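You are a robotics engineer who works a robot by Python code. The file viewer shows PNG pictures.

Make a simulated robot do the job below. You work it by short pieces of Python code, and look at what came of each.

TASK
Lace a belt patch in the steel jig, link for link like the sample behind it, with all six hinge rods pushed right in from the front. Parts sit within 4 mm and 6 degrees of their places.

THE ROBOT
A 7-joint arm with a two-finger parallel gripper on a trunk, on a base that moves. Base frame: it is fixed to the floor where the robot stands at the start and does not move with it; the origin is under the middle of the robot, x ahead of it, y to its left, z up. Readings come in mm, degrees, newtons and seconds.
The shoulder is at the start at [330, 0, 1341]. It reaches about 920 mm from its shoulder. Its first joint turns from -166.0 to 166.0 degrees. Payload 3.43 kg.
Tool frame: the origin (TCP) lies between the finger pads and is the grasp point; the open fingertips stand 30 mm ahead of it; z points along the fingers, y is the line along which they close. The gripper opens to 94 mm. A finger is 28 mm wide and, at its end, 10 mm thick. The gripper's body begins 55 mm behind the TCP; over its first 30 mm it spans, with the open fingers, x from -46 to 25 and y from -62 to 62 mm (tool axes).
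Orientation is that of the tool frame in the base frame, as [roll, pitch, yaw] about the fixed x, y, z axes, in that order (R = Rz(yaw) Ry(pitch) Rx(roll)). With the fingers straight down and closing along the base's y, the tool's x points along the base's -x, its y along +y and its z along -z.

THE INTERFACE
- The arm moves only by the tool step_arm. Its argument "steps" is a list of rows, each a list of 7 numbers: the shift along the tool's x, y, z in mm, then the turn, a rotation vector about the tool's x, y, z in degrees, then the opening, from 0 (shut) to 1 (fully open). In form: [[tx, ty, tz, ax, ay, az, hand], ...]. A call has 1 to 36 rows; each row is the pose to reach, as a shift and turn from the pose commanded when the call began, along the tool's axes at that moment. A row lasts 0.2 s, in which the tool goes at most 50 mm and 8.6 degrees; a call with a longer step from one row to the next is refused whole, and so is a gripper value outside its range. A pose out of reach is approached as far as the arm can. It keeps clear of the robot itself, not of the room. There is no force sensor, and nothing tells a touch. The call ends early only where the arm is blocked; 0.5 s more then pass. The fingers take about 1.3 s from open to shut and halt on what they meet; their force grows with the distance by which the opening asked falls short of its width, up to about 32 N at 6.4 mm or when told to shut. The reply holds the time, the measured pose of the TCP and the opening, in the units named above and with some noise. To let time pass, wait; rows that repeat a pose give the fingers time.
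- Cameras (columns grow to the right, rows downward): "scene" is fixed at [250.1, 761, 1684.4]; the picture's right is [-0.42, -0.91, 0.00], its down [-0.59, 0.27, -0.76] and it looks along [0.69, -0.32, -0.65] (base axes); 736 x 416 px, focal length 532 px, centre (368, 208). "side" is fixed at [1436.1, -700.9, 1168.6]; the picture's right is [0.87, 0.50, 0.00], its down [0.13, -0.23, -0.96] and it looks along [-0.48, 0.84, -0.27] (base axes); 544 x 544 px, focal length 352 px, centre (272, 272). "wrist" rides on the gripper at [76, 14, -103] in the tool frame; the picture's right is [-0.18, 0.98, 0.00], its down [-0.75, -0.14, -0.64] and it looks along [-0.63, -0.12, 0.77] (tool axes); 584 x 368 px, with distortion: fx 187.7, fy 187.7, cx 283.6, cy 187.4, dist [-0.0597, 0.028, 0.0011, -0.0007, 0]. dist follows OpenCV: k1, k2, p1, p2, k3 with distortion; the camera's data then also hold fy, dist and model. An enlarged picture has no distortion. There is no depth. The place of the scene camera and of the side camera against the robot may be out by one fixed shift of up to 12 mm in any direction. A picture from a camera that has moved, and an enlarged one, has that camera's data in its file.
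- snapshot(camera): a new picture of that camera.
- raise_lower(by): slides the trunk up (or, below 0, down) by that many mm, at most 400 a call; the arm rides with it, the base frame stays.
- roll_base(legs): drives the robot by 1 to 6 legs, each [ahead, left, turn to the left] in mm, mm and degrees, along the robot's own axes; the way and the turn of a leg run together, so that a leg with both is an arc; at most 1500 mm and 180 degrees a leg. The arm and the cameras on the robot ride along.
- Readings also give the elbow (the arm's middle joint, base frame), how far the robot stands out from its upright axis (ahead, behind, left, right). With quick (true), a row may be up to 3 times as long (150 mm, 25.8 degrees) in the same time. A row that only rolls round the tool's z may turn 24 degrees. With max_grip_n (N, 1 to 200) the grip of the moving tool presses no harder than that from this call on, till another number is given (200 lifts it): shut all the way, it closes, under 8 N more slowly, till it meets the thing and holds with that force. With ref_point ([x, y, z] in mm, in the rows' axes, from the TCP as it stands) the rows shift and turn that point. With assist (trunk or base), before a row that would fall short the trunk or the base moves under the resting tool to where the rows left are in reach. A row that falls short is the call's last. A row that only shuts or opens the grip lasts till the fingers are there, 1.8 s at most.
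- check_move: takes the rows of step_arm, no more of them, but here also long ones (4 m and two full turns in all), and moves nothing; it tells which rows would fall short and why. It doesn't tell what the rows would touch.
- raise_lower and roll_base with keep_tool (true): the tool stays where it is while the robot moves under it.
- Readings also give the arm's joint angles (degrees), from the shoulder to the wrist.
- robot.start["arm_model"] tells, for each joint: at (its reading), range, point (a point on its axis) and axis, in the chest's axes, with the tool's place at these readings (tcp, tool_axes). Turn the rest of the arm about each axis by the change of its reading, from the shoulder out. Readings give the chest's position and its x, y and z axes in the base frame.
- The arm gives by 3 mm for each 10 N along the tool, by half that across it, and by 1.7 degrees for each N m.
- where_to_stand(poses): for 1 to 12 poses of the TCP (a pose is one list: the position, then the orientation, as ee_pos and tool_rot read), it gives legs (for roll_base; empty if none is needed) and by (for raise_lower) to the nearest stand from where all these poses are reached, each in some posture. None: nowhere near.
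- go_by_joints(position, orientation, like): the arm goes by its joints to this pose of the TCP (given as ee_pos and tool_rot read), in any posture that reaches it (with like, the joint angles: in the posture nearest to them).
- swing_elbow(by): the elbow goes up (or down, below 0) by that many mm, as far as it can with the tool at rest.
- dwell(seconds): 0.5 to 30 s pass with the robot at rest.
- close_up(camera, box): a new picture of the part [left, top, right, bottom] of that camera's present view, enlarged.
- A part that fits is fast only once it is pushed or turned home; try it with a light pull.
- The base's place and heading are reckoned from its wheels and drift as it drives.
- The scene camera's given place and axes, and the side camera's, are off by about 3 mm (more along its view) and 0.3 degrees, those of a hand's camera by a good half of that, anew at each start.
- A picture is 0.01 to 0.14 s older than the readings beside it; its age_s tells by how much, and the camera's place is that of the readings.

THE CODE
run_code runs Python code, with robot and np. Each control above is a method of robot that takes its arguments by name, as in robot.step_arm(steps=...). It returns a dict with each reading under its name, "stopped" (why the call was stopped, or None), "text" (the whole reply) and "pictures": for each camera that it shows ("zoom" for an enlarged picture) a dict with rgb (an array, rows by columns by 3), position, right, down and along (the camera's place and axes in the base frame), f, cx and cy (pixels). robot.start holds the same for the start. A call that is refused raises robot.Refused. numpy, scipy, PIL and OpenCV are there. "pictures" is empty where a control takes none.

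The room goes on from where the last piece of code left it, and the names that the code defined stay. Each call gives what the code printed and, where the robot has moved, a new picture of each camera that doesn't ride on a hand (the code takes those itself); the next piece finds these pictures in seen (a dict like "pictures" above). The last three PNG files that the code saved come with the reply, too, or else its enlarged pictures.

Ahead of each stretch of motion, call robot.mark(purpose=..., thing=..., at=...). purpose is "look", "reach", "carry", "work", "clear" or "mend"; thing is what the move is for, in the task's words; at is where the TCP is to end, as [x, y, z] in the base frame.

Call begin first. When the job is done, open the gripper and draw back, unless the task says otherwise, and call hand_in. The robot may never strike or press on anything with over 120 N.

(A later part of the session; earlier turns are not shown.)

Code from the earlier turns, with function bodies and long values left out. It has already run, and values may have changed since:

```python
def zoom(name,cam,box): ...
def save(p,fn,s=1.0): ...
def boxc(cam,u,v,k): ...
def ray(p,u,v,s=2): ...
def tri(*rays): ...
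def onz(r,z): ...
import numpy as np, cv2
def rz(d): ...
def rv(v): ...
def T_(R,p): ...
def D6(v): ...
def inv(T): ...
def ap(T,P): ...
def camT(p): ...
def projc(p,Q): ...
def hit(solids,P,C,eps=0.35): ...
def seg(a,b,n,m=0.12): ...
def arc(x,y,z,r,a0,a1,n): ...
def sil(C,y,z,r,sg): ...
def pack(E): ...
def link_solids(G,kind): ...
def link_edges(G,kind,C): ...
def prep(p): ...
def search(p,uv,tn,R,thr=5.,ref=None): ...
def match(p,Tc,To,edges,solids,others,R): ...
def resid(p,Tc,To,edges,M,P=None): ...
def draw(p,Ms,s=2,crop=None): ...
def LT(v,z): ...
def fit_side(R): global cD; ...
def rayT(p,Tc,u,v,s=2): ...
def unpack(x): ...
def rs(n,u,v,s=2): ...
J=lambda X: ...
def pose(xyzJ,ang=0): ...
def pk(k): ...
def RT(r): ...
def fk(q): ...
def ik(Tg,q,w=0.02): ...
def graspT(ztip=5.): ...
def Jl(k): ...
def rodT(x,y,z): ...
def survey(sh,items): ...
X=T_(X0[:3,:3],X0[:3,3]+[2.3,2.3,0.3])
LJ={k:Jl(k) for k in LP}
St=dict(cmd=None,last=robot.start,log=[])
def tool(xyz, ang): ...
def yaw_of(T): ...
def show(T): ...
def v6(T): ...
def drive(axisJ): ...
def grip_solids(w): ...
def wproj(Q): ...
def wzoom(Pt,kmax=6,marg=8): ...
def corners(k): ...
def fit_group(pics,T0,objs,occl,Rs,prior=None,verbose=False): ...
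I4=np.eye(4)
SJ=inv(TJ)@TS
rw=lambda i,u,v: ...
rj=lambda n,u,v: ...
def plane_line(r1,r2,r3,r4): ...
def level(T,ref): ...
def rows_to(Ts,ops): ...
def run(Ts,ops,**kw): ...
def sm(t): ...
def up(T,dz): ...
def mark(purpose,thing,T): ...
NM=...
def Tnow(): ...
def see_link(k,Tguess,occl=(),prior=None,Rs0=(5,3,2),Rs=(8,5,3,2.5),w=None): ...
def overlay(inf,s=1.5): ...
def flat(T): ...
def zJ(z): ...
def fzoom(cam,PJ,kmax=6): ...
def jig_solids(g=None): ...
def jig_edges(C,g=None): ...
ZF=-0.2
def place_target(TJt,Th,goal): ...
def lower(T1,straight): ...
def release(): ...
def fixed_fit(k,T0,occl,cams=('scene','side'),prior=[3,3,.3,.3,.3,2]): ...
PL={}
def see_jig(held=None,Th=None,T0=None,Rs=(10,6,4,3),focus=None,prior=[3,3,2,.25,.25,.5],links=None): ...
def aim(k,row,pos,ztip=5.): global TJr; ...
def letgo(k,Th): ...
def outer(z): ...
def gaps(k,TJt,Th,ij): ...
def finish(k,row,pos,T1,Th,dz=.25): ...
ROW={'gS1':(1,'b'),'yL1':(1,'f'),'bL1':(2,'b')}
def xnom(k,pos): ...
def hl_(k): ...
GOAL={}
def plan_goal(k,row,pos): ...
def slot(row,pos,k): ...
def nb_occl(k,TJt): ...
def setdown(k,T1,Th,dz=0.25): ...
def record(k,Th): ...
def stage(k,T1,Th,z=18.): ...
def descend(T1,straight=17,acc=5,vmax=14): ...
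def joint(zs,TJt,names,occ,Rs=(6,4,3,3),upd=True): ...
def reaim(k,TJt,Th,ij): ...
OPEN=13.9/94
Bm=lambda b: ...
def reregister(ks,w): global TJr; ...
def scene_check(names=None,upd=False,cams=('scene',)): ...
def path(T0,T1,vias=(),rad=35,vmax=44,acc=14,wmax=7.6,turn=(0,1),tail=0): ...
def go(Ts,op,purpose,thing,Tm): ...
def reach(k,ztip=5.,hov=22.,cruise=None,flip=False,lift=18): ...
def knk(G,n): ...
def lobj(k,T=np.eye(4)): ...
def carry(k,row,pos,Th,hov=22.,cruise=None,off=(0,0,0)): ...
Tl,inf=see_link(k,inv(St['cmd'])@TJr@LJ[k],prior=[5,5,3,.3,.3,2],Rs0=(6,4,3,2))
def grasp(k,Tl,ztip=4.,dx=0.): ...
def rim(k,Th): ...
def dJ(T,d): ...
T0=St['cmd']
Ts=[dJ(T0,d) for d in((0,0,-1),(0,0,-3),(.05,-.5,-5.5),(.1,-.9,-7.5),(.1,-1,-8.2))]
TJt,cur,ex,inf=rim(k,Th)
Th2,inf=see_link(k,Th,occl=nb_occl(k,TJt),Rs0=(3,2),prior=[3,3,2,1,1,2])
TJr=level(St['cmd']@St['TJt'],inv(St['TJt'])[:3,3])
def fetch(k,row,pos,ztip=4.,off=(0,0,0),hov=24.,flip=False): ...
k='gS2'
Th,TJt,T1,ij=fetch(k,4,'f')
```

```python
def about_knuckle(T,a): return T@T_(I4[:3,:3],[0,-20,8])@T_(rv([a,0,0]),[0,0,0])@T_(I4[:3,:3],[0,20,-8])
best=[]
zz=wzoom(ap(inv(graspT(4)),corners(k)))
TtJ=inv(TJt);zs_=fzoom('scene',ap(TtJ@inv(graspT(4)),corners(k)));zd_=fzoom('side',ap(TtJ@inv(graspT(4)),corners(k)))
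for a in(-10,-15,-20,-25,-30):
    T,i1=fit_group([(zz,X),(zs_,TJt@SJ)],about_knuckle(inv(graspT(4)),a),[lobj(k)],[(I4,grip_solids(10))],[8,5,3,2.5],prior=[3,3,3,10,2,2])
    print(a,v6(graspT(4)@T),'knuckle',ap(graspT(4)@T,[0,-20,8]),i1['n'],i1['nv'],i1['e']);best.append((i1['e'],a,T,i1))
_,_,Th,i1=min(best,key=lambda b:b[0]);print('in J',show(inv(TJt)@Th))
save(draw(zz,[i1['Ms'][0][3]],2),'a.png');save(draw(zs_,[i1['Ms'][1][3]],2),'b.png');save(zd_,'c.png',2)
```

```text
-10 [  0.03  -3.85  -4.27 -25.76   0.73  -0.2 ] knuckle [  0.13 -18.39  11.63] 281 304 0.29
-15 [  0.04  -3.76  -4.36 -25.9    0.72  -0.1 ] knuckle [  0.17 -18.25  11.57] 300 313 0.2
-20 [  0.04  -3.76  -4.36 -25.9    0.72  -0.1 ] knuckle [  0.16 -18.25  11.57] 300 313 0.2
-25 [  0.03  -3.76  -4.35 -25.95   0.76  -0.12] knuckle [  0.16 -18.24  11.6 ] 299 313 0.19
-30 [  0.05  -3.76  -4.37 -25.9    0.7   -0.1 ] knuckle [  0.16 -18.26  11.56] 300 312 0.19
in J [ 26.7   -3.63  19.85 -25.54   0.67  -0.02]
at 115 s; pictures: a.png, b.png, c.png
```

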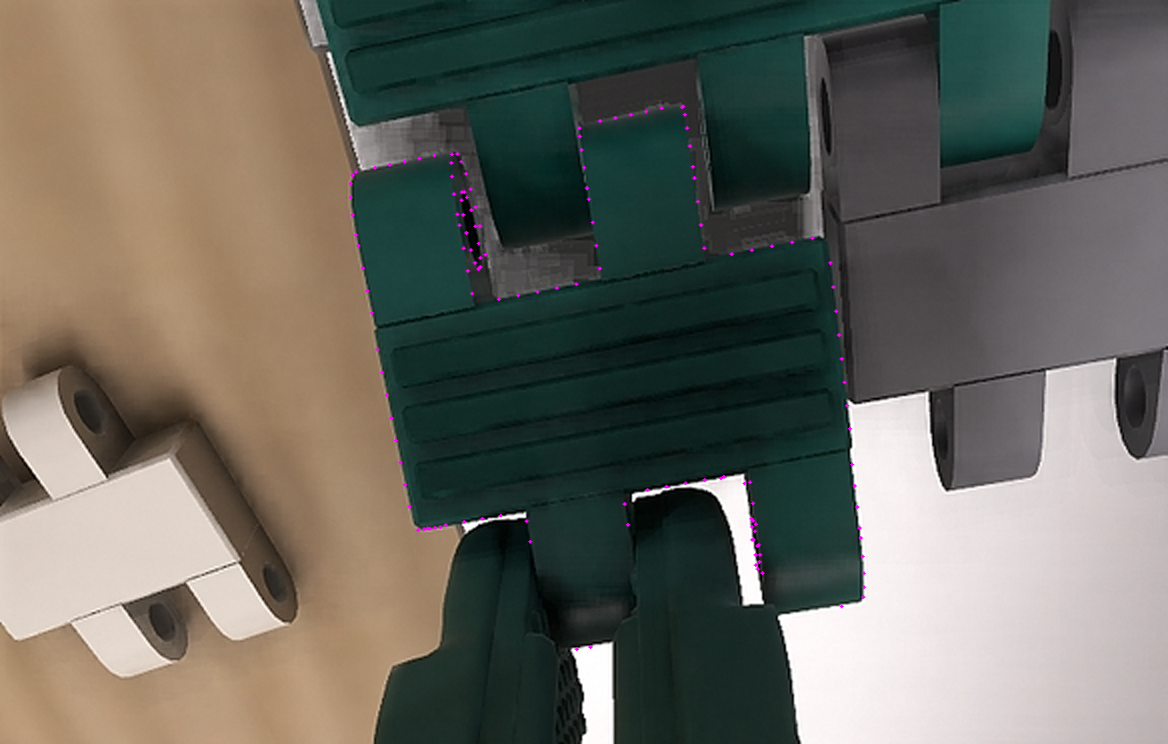

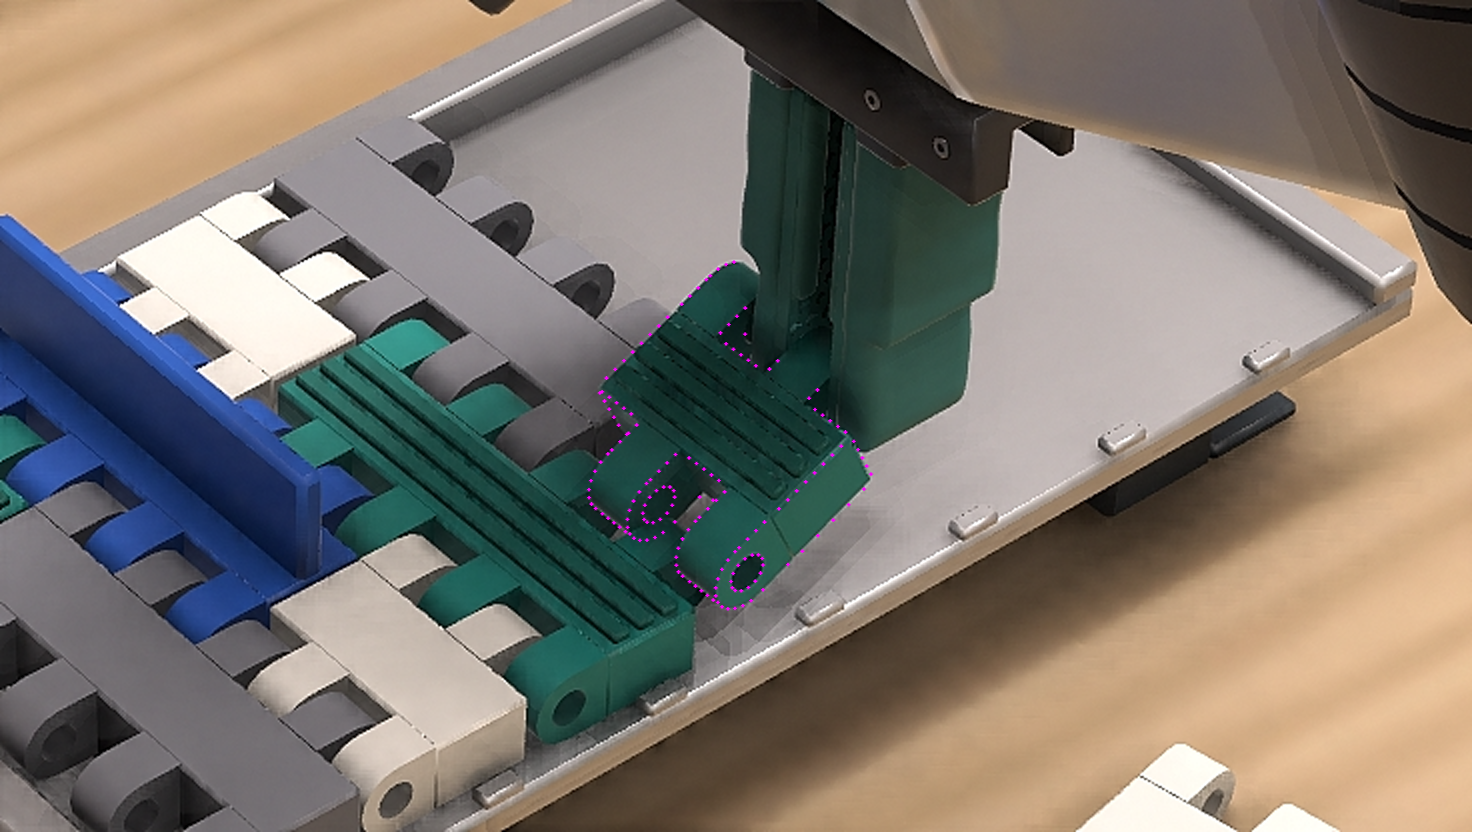

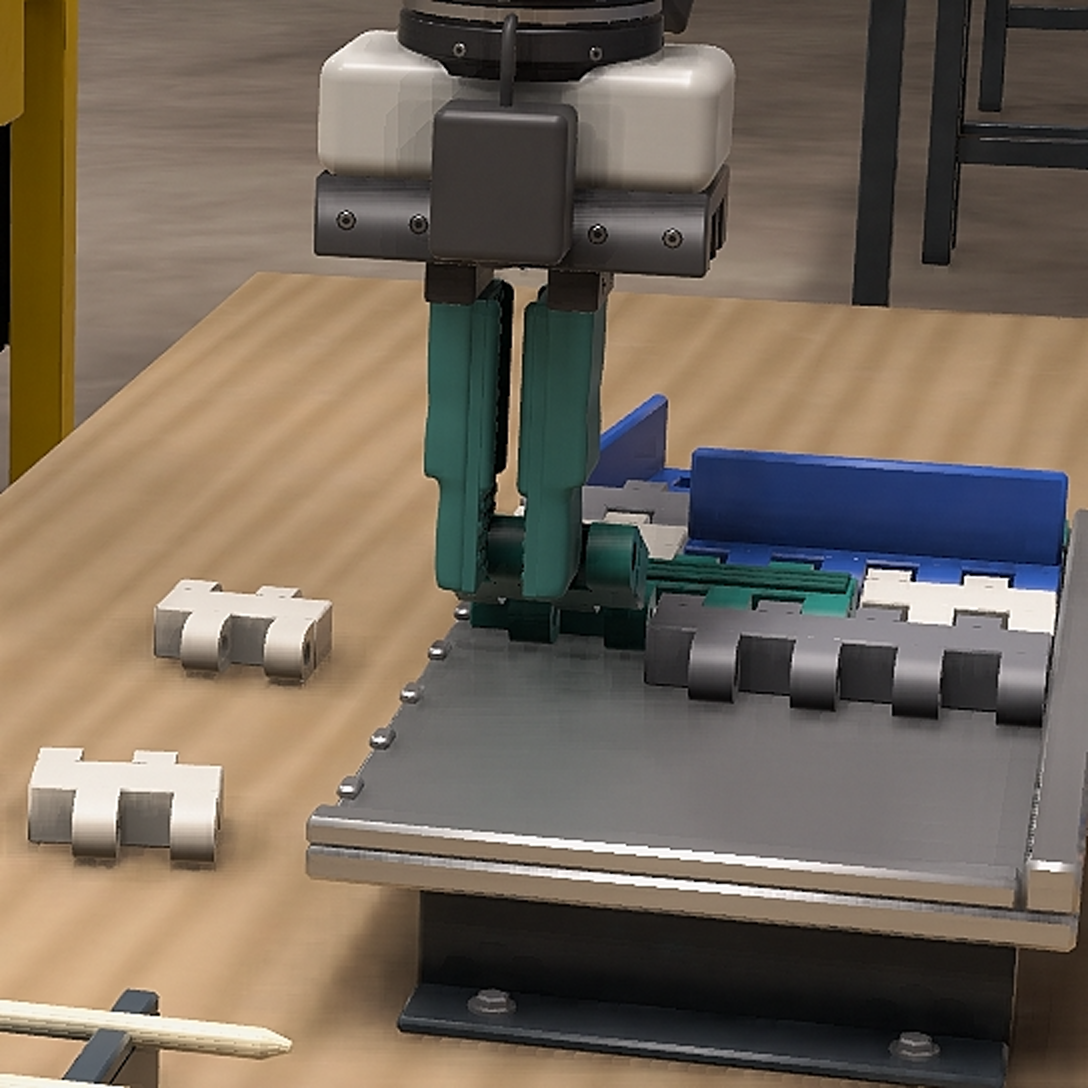

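```python
cur=inv(TJt)@Th;F=ap(cur,[0,20,7.9]);print('far knuckle',F)
d1=np.array([27.7-F[0],20.3-F[1],7.9+ZF+.6-F[2]]);T0=St['cmd']
Ts=[dJ(T0,d1*np.array(f)) for f in((.6,.2,.08),(1,.6,.35),(1,.95,.7),(1,1,.93),(1,1,1))]
mark('mend',NM['gS'],dJ(T0,(d1[0],.2,-24.6)));run(Ts,0.)
TJt,ij=see_jig(k,Th);zz=wzoom(ap(Th,corners(k)));zs_=fzoom('scene',ap(inv(TJt)@Th,corners(k)))
Th,i1=fit_group([(zz,X),(zs_,TJt@SJ)],Th,[lobj(k)],[(I4,grip_solids(10))]+nb_occl(k,TJt),[8,5,3,2.5],prior=[3,3,3,10,2,2])
cur=inv(TJt)@Th;print(show(cur),'far knuckle',ap(cur,[0,20,7.9]),i1['e'],ij['e'])
save(draw(zs_,[i1['Ms'][1][3]],2),'b.png')
```

```text
far knuckle [26.69 17.82 18.35]
t 115.6 J [  24.74  -23.     48.8  -179.8    -0.1    90.09] err [ 1.02  2.26 -1.05  0.2   0.1  -0.09] w 9.9 q [-89.  74. 112. 104. -68. -73.  68.] stopped None
[ 28.19  -1.17  10.21 -25.51   0.78  -0.14] far knuckle [28.22 20.28  8.73] 0.3 0.28
at 116 s; pictures: scene, side, b.png
```

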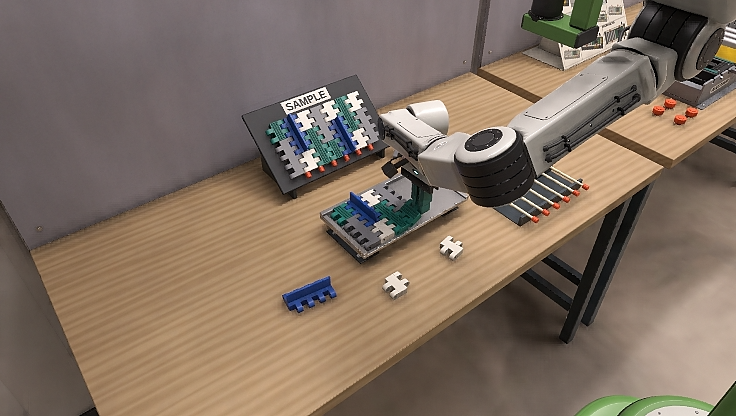

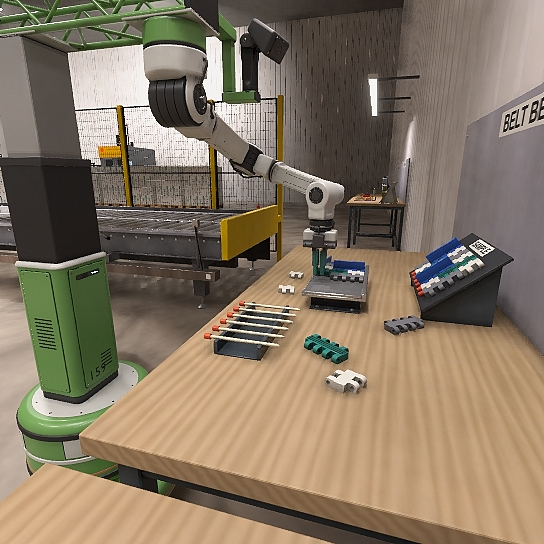

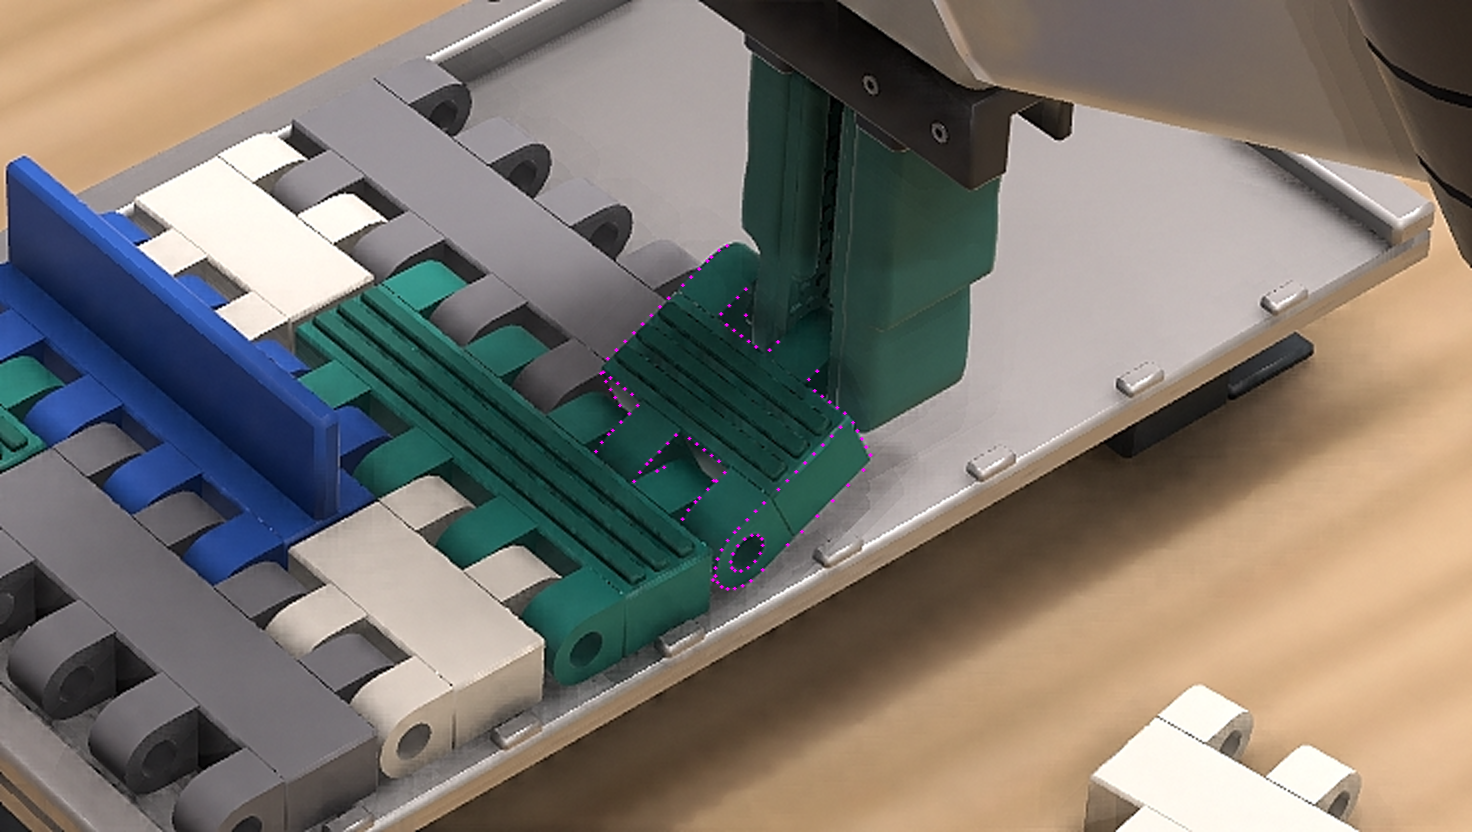

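```python
F=ap(cur,[0,20,7.9]);pv=np.array([0,-11.6,5.0]);Pn=ap(cur,pv);T0=St['cmd'];Ts=[]
for f in(0.04,.16,.36,.6,.8,.94,1):
    a=-25.5*(1-f);Pt=np.array([F[0]-.3*min(1,3*f),20.25,F[2]-(F[2]-7.9-ZF)*min(1,4*f)])+rv([a,0,0])@(pv-[0,20,7.9]);d=Pt-Pn;d[0]=-.3*min(1,3*f);Ts.append(dJ(T0,d+[0,0,.3*f]))
print(d)
run(Ts,0.,max_grip_n=11)
TJt,ij=see_jig(k,inv(graspT(4)));zz=wzoom(ap(inv(graspT(4)),corners(k)));zs_=fzoom('scene',ap(GOAL[k],corners(k)))
Th,i1=fit_group([(zz,X),(zs_,TJt@SJ)],TJt@GOAL[k],[lobj(k)],[(I4,grip_solids(10.5))]+nb_occl(k,TJt),[12,8,5,3,2.5],prior=[3,3,3,10,2,2])
cur=inv(TJt)@Th;print(show(cur),'in hand',v6(graspT(4)@Th),i1['e'],ij['e']);St['TJt']=TJt
save(draw(zs_,[i1['Ms'][1][3]],2),'b.png');save(draw(zz,[i1['Ms'][0][3]],2),'a.png')
```

```text
[ -0.3   -1.87 -14.92]
t 117.3 J [  23.87  -24.85   35.2  -179.8    -0.5    90.09] err [ 1.04  1.69 -2.07  0.2   0.5  -0.09] w 10.9 q [-89.  73. 114. 103. -67. -72.  68.] stopped None
[28.26  1.85  1.97 -4.56 -0.07  0.01] in hand [ 0.2   0.72  1.59 -5.27 -0.08 -0.13] 0.27 0.35
at 117 s; pictures: scene, side, b.png, a.png
```

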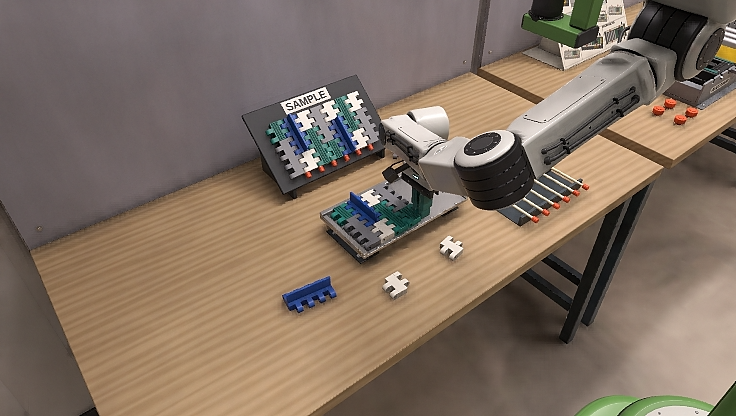

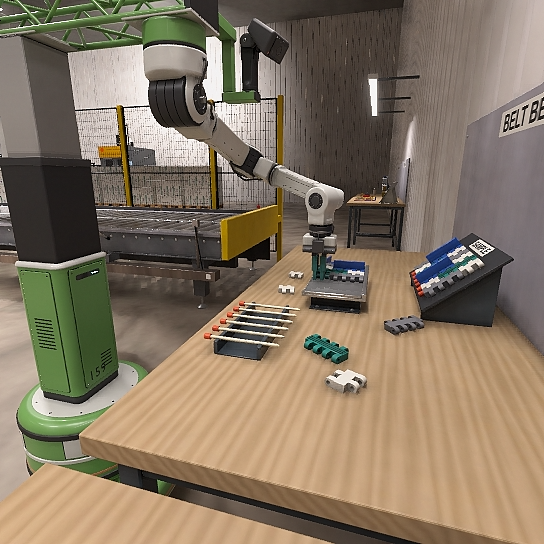

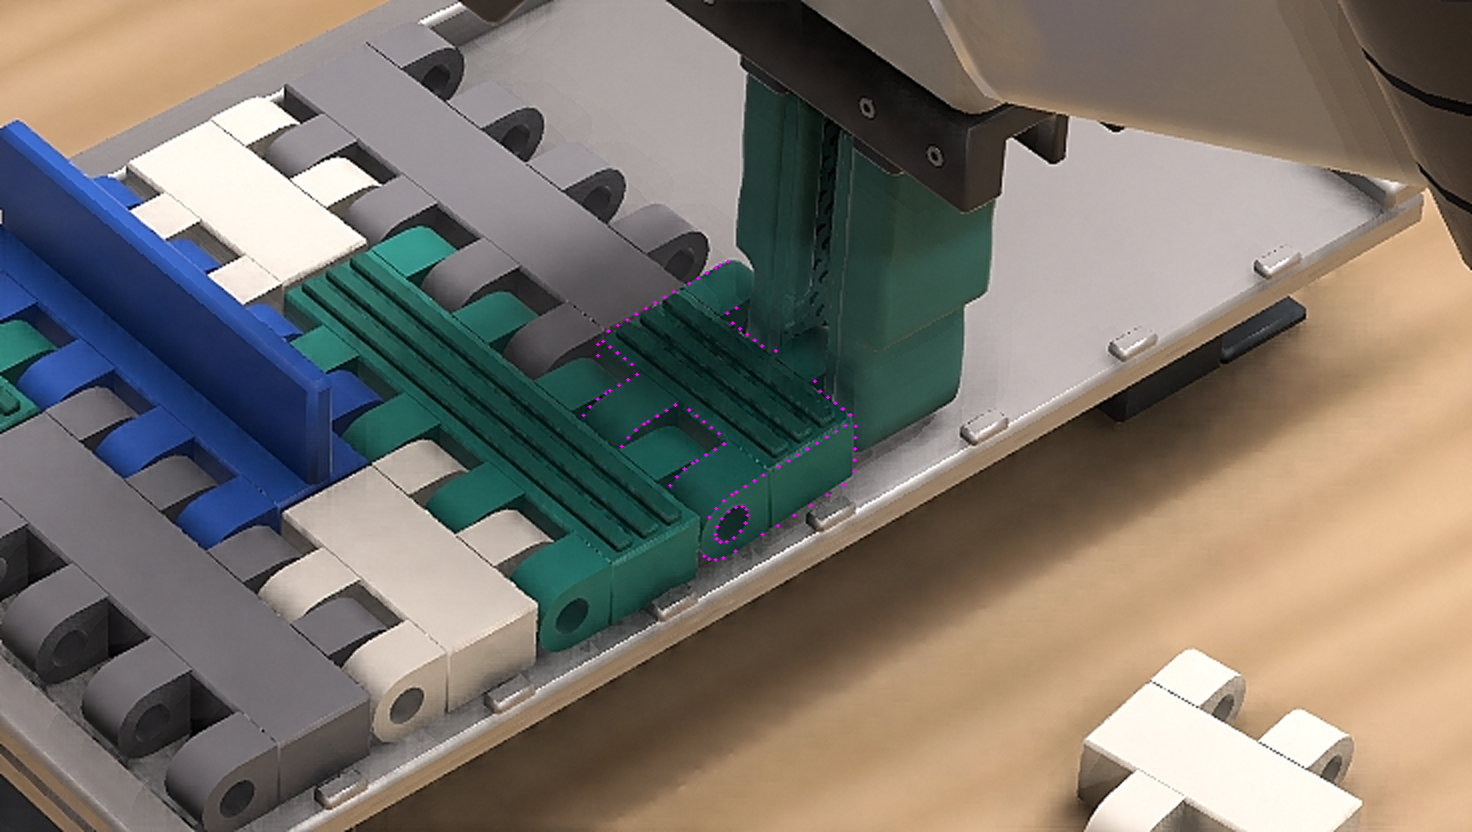

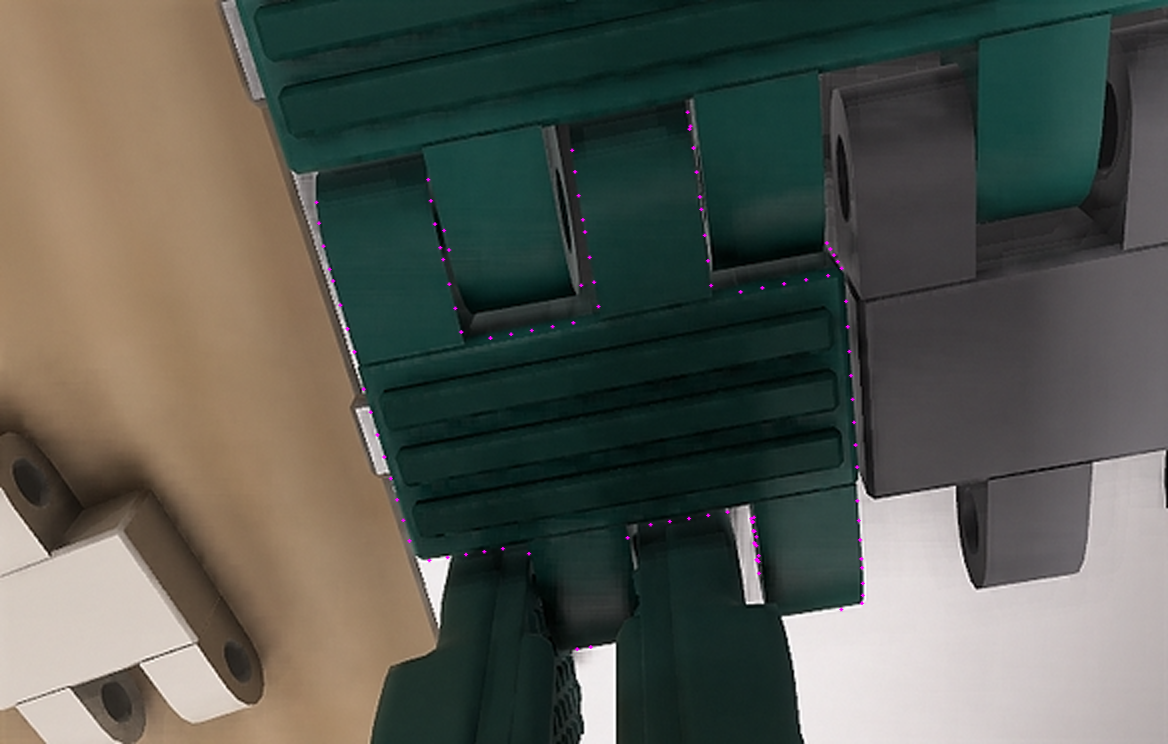

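```python
T0=St['cmd'];run([dJ(T0,(0,-1.2,-.5)),dJ(T0,(0,-2.1,-1.2))],0.)
mark('clear',NM['gS'],St['cmd']);release()
PL[k]=GOAL[k].copy()
def resurvey(names,T0=None):
    T0=T0 if T0 is not None else see_jig()[0];y=inv(T0)[1,3]
    zs=[wzoom(ap(T0,[[x0,y-5,8],[x0,y+100,8],[x1,y-5,8],[x1,y+100,8]]),marg=2) for x0,x1 in((-5,50),(50,110),(110,168))]
    T,Ms=joint(zs,T0,names,[(I4,grip_solids(St['last']['grip_width']))],Rs=(10,6,4,3,3))
    save(np.hstack([draw(z,[m[2] for m in Ms if m[0] is z],1.5) for z in zs[:2]]),'a.png');return T
sc=scene_check()
for j in sc: PL[j]=LT([sc[j][0,3],sc[j][1,3],yaw_of(sc[j])],ZF)
T=resurvey(['gL1','wS1','yL3','gS2'])
save(fzoom('scene',np.array([[0,160,0],[160,160,0],[0,-30,0],[160,-30,30]])),'b.png',2)
```

```text
t 117.9 J [  23.2   -27.57   34.1  -179.9    -0.6    90.09] err [ 0.42  1.02 -2.17  0.1   0.6  -0.09] w 10.8 q [-89.  73. 114. 103. -66. -73.  68.] stopped None
t 118.7 J [  23.08  -28.05   33.7  -179.8    -0.5    90.09] err [-0.07  0.9  -1.77  0.2   0.5  -0.09] w 13.9 q [-88.  73. 114. 103. -66. -73.  68.] stopped None
gS1 (1, 'b') [128.86 120.22   0.42] wrist said [128.78 120.12   0.51] 175 0.29
yL1 (1, 'f') [ 54.01 120.02  -0.18] wrist said [ 53.92 120.01  -0.16] 337 0.25
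bL1 (2, 'b') [103.72  80.34  -0.36] wrist said [103.81  80.33  -0.43] 188 0.28
wS2 (2, 'f') [28.69 81.03 -0.25] wrist said [28.54 81.2  -0.44] 148 0.33
wS1 (3, 'b') [128.76  40.2    0.75] wrist said [128.77  40.11   0.85] 98 0.3
gL1 (3, 'f') [52.84 41.54 -0.64] wrist said [52.51 40.47 -0.34] 224 0.26
yL3 (4, 'b') [103.85   0.05   0.19] wrist said [103.69   0.1    0.07] 256 0.24
gS2 (4, 'f') [27.86 -0.16  0.37] wrist said [27.7   0.22  0.  ] 132 0.26
joint e 0.21 jig pts 59 frame change [ 0.06  0.02 -0.1  -0.12  0.01 -0.09]
   gL1 [52.7  41.57 -0.55] change [-0.14  0.03  0.09] 445
   wS1 [128.8   40.22   1.04] change [0.04 0.02 0.29] 130
   yL3 [103.87   0.15   0.3 ] change [0.02 0.1  0.11] 828
   gS2 [27.67 -0.24  0.35] change [-0.19 -0.08 -0.01] 278
at 119 s; pictures: scene, side, a.png, b.png
```

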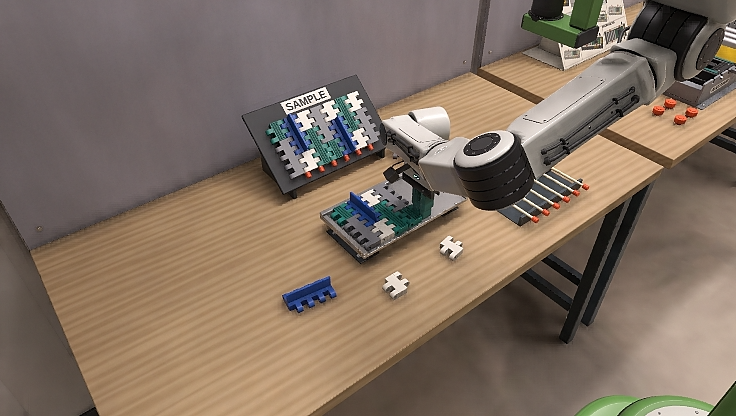

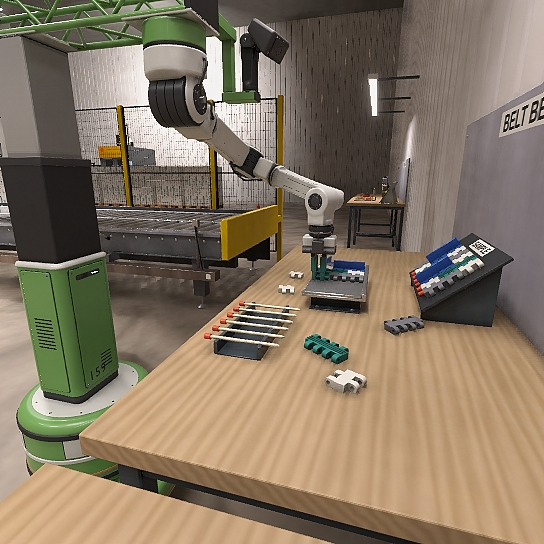

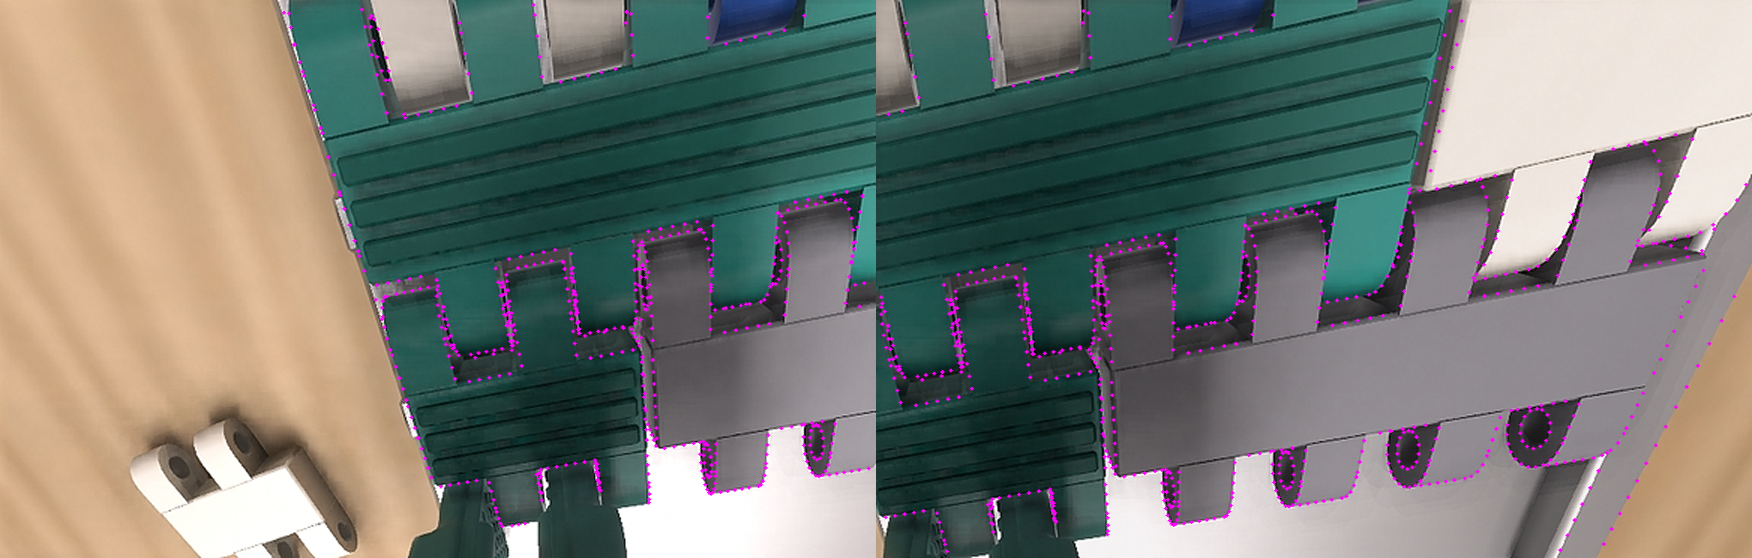

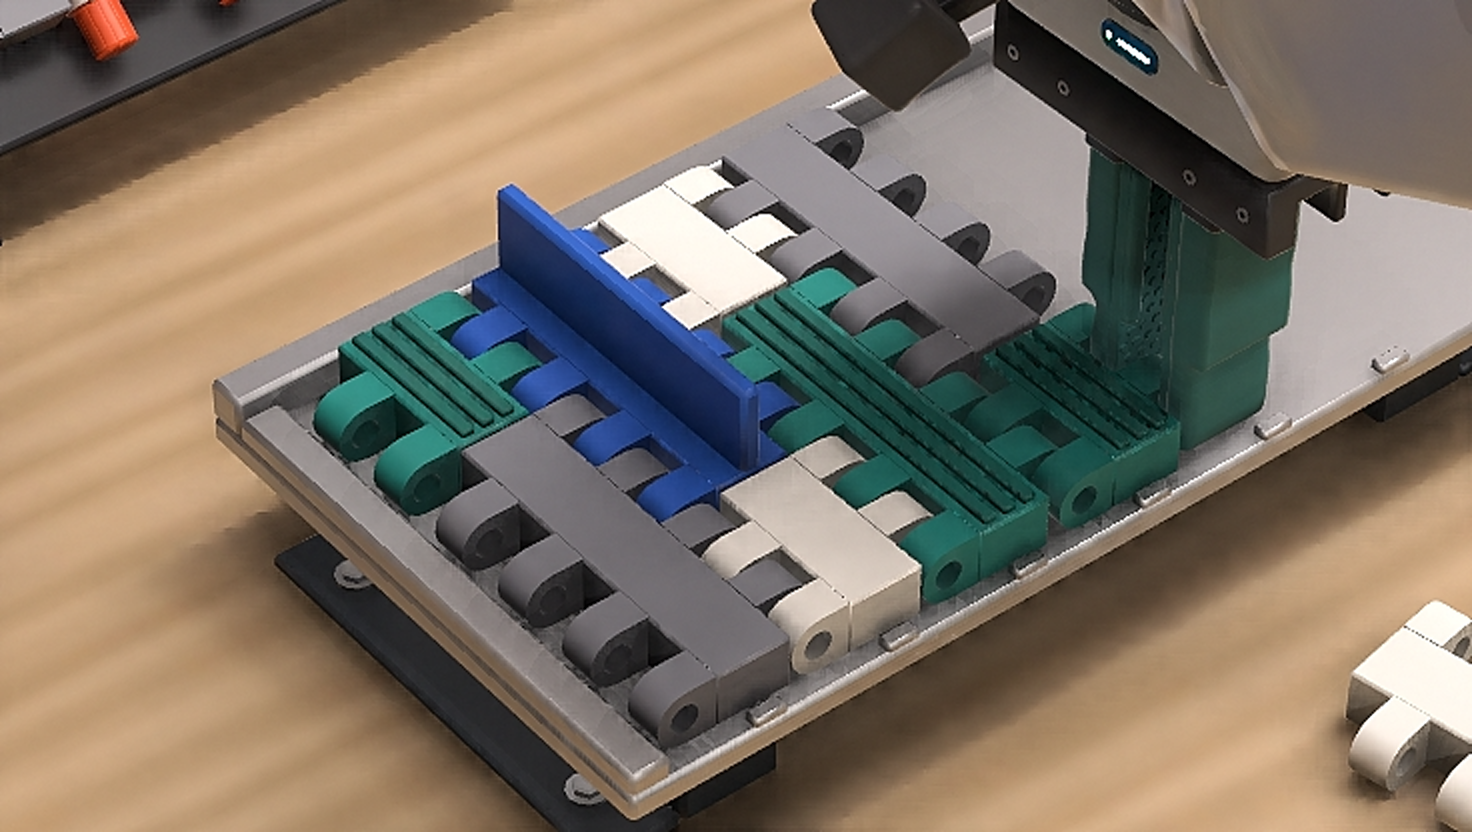

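```python
def pick(k,row,pos,ztip=4.,flip=False):
    plan_goal(k,row,pos)
    Tl,inf=reach(k,ztip,flip=flip);d=v6(Tl@graspT(ztip))
    if inf['e']>.35 or np.hypot(d[0],d[1])>4.5 or abs(d[2]-22)>3.5: save(overlay(inf,1.5),'a.png');raise RuntimeError('link not where expected')
    w=St['last']['grip_width'];dx=0
    if w>14.1:
        if k[1]=='L': raise RuntimeError('too wide for a long link')
        dx=-(w-13.6)/2
    Th=grasp(k,Tl,ztip,dx)
    mark('carry',NM[k[:2]],flat(TJr@GOAL[k]@graspT(ztip)));run(path(St['cmd'],up(St['cmd'],16),acc=4,vmax=8),0.)
    Th2,inf=see_link(k,Th,Rs0=(4,3,2),prior=[3,3,3,5,2,2]);d=v6(inv(Th)@Th2);print('after lift',d,inf['e']);save(overlay(inf,1.5),'a.png')
    if np.abs(d[3:]).max()>2 or inf['e']>.35: raise RuntimeError('slipping')
    return Th2
def bring(k,ztip=4.,off=(0,0,0),hov=24.):
    row,pos=ROW[k];carry(k,row,pos,inv(graspT(ztip)),hov=hov,off=off)
    Th,TJt,T1,inf,ij=aim(k,row,pos,ztip)
    save(overlay(inf,1.5),'a.png');save(overlay(ij,1),'b.png')
    if inf['e']>.4 or np.abs(v6(graspT(ztip)@Th)[3:]).max()>2.5: raise RuntimeError('slipped')
    T1=reaim(k,TJt,Th,ij);return Th,TJt,T1,ij
St['cruiseR']=66
k='wS4';Th=pick(k,5,'b')
```

```text
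goal wS4 128.75 -39.88 margins 1.18 1.55
t 121.7 J [-76.29 -61.13  12.8  179.9   -0.3   99.79] err [-0.39  0.16 -1.81 -0.1   0.3   0.01] w 13.9 q [-101.   72.  123.  118.  -56.  -72.   53.] stopped None
grasp from here [ 0.71  0.66 22.39  0.67 -1.41  0.14] 181 184 0.19
t 123.9 J [-75.45 -58.97 -10.1  179.9   -0.3   99.79] err [ 0.89  0.7  -1.3  -0.1   0.3  -0.12] w 10.1 q [-101.   70.  125.  115.  -55.  -70.   53.] stopped None
gripped [-0.08 -0.31 -0.23 -1.19  0.72  0.46] 149 0.23
t 125.0 J [-74.89 -58.8    5.4  179.9   -0.3   99.79] err [ 0.97  1.27 -0.8  -0.1   0.3  -0.12] w 10.0 q [-101.   72.  124.  117.  -56.  -71.   53.] stopped None
after lift [ 0.09  0.1   0.09  0.82 -0.43 -0.11] 0.15
at 125 s; pictures: scene, side, a.png
```

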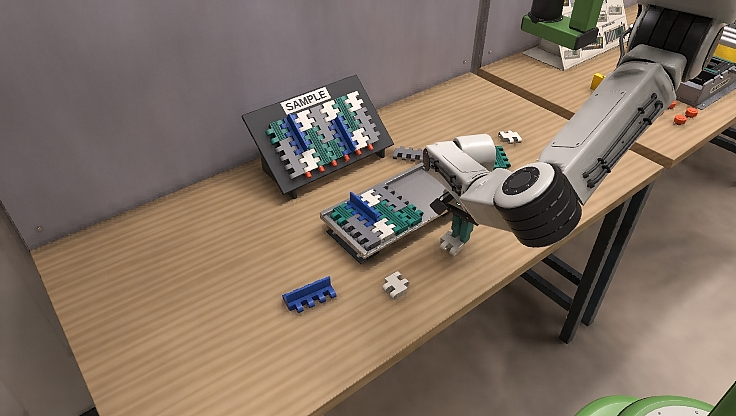

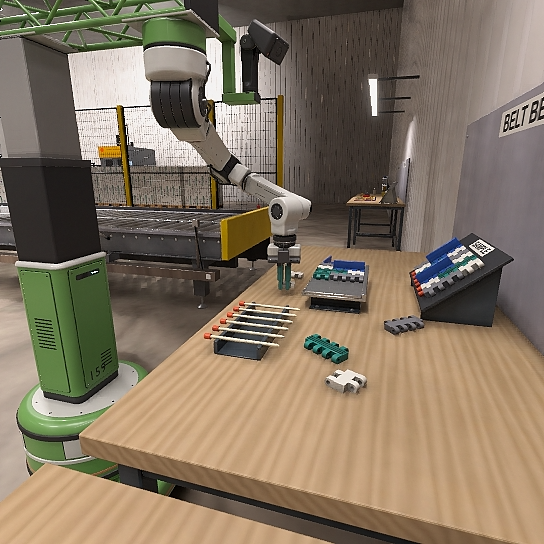

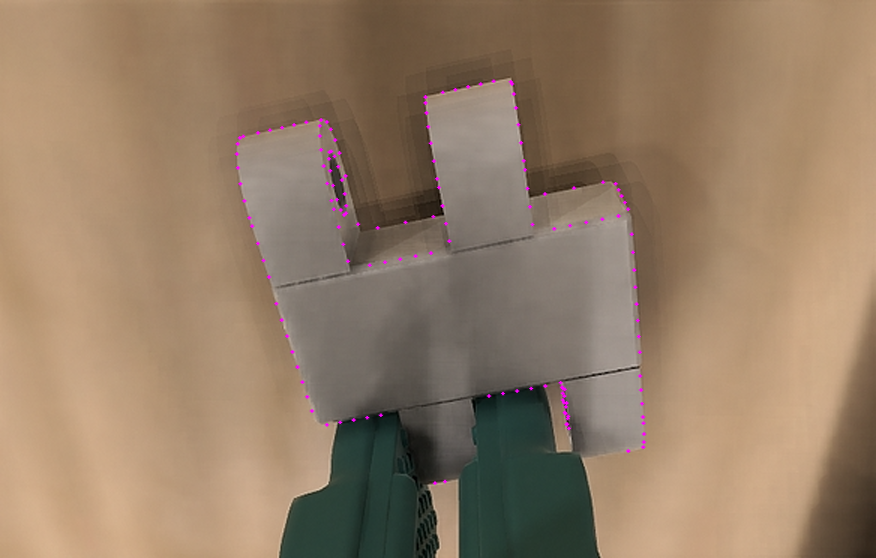

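```python
Th,TJt,T1,ij=bring(k)
```

```text
t 128.7 J [ 123.52  -66.73   59.2  -179.9    -0.3    90.19] err [-0.15  1.02 -1.4   0.1   0.3  -0.19] w 10.0 q [-72.  72. 105.  92. -71. -76.  66.] stopped None
in hand [-0.01 -0.17 -0.22 -0.4   0.3   0.35] 146 0.16
held in J [128.23 -39.15  23.69   0.02   0.32   0.74] 1710 1740 0.24 shift [ 0.79 -0.22 -0.42 -0.41 -0.02 -0.39]
move [-0.66  0.17 23.89  0.    0.    0.74]
joint e 0.19 jig pts 64 frame change [ 0.05 -0.23 -0.09  0.03 -0.01  0.08]
   wS1 [128.79  40.26   0.95] change [-0.01  0.03 -0.09] 194
   gL1 [52.66 41.73 -0.61] change [-0.04  0.16 -0.07] 385
   yL3 [103.83   0.24   0.28] change [-0.04  0.09 -0.02] 685
   gS2 [27.55 -0.02  0.13] change [-0.12  0.22 -0.22] 380
goal wS4 128.75 -39.85 margins 1.22 1.55
held [128.13 -39.09  23.77  -0.01   0.33   0.66] move [-0.69  0.31 23.97  0.    0.    0.66]
at 129 s; pictures: scene, side, a.png, b.png
```

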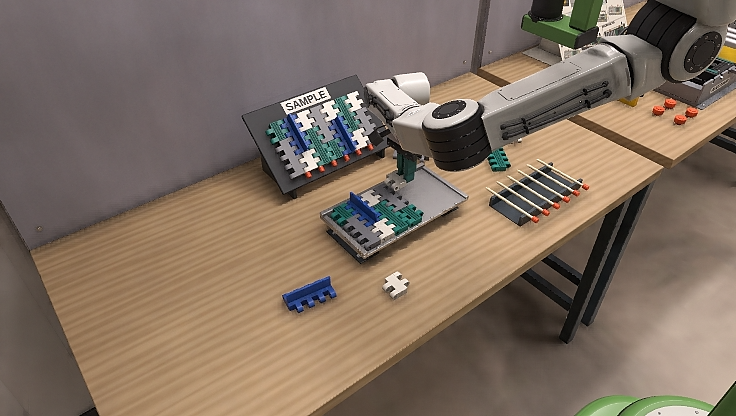

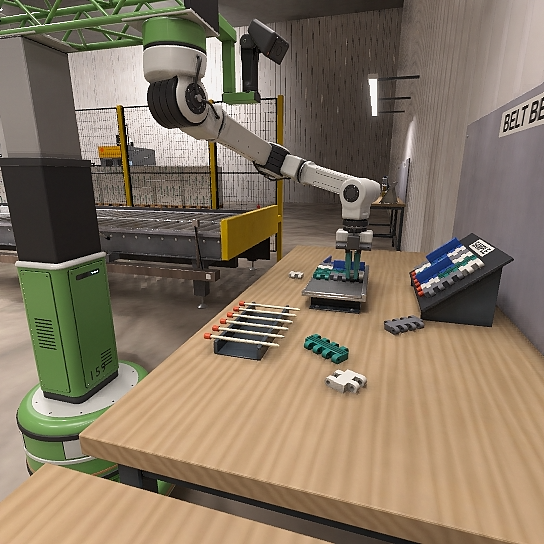

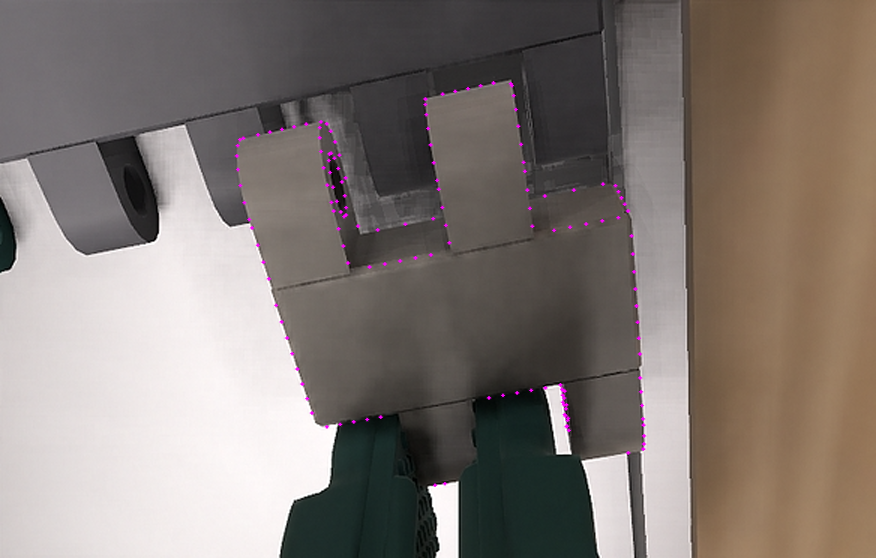

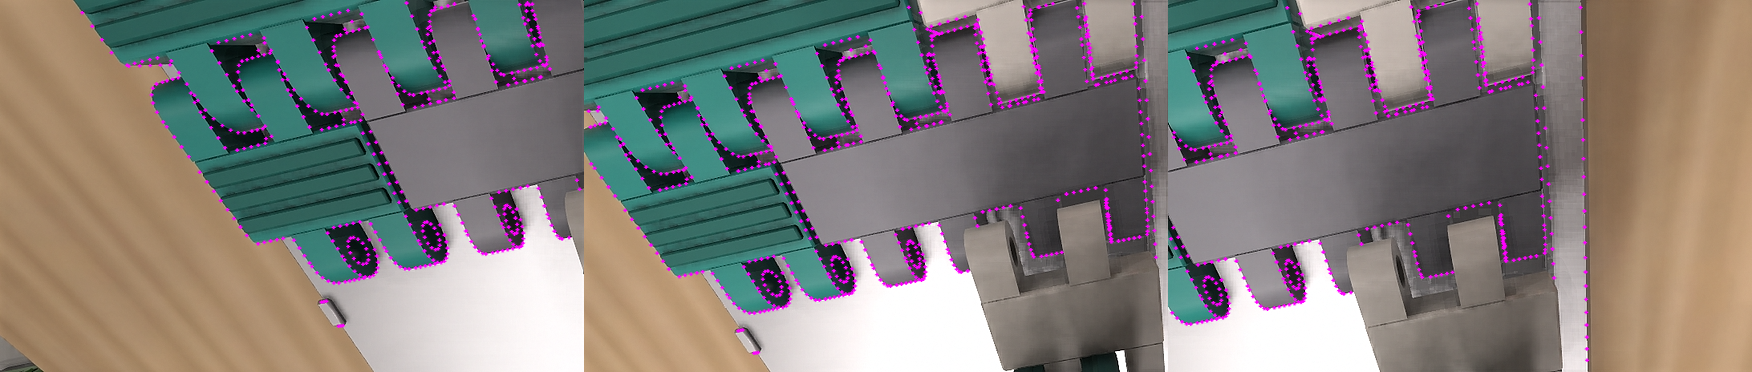

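```python
def release():
    r=run([St['cmd']],[OPEN])
    if r['grip_width']<12.7: r=robot.dwell(seconds=.5);St['last']=r;print('w',r['grip_width'])
    return r
finish(k,5,'b',T1,Th,dz=.4)
def flightT(): return T_(np.diag([-1.,1,-1]),[0,0,52.])
k='bL2';plan_goal(k,5,'f');LJ[k]=LJ[k]@T_(rz(180),[0,0,0])
Tg=flat(TJr@LJ[k]@flightT());print(show(inv(TJr)@Tg));T1=up(Tg,30);T0=St['cmd'];zc=zJ(92)
Ts=path(T0,T1,vias=[[*T0[:2,3],zc],[*T1[:2,3],zc]],rad=[(zc-T0[2,3]-18,45),(70,zc-T1[2,3]-14)],turn=(22,16),acc=12,tail=10)
go(Ts,OPEN,'reach',NM['bL'],Tg)
Tl,inf=see_link(k,inv(St['cmd'])@TJr@LJ[k],prior=[5,5,3,.3,.3,2],Rs0=(6,4,3,2));print('grasp from here',v6(Tl@flightT()),inf['n'],inf['nv'],inf['e'])
save(overlay(inf,1.5),'a.png')
```

```text
t 129.9 J [ 124.59  -67.41   35.1  -179.8    -0.3    89.29] err [-0.11  1.79 -0.86  0.2   0.3   0.05] w 10.0 q [-72.  70. 106.  89. -70. -75.  68.] stopped None
slip in hand [-0.04 -0.05 -0.1  -0.75  0.13  0.03] down at [129.17 -40.26   0.15  -0.76   0.52  -0.28] 0.3 0.2 shift [ 0.14 -0.62 -0.68 -0.38 -0.08  0.  ]
t 130.6 J [ 123.21  -67.58   34.9  -179.8    -0.3    89.29] err [-0.3   0.41 -0.66  0.2   0.3   0.05] w 14.0 q [-72.  70. 106.  89. -70. -75.  68.] stopped None
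placed wS4 [128.84 -40.93  -0.41  -0.75   0.47  -0.23] 0.31 0.2
goal bL2 53.26 -39.9 margins 0.73 0.73
[  7.83 296.64   6.99 180.     0.    81.76]
t 134.5 J [   9.11  299.1    40.1  -179.6     0.     81.89] err [ 2.61  0.91 -3.11  0.4  -0.   -0.13] w 14.0 q [-87.  72.  99.  44. -84. -71. 139.] stopped None
time: 134.5
ee_pos: [955.2, 566.1, 904.3]
tool_rot: [-179.6, 0.0, 95.8]
grip_width: 14.0
joint angles: [-87.2, 72.2, 99.1, 43.7, -83.5, -71.1, 139.2]
elbow: [760.1, 327.8, 1220.6]
joints allow a turn about the tool's z of: [30.0, -310.0]
trunk travel left (down, up): [-535.0, 75.0]
robot x, y, heading: [468.5, -104.4, 13.8]
stands out: [687.0, 450.0, 634.0, 320.0]
chest position: [788.6, -24.9, 1338.6]
chest axes: [[0.9702, 0.2425, -0.0002], [-0.2425, 0.9702, -0.0002], [0.0001, 0.0002, 1.0]]
Traceback (most recent call last):
  File "code63", line 11, in <module>
    go(Ts,OPEN,'reach',NM['bL'],Tg)
    ~~^^^^^^^^^^^^^^^^^^^^^^^^^^^^^
  File "code48", line 31, in go
    mark(purpose,thing,Tm);return run(Ts,op)
                                  ~~~^^^^^^^
  File "code20", line 14, in run
    if r['stopped'] or np.linalg.norm(e[:3])>4: print(r['text']); raise RuntimeError('move fell short')
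                                                                  ^^^^^^^^^^^^^^^^^^^^^^^^^^^^^^^^^^^^^
RuntimeError: move fell short
at 135 s; pictures: scene, side, c.png
```

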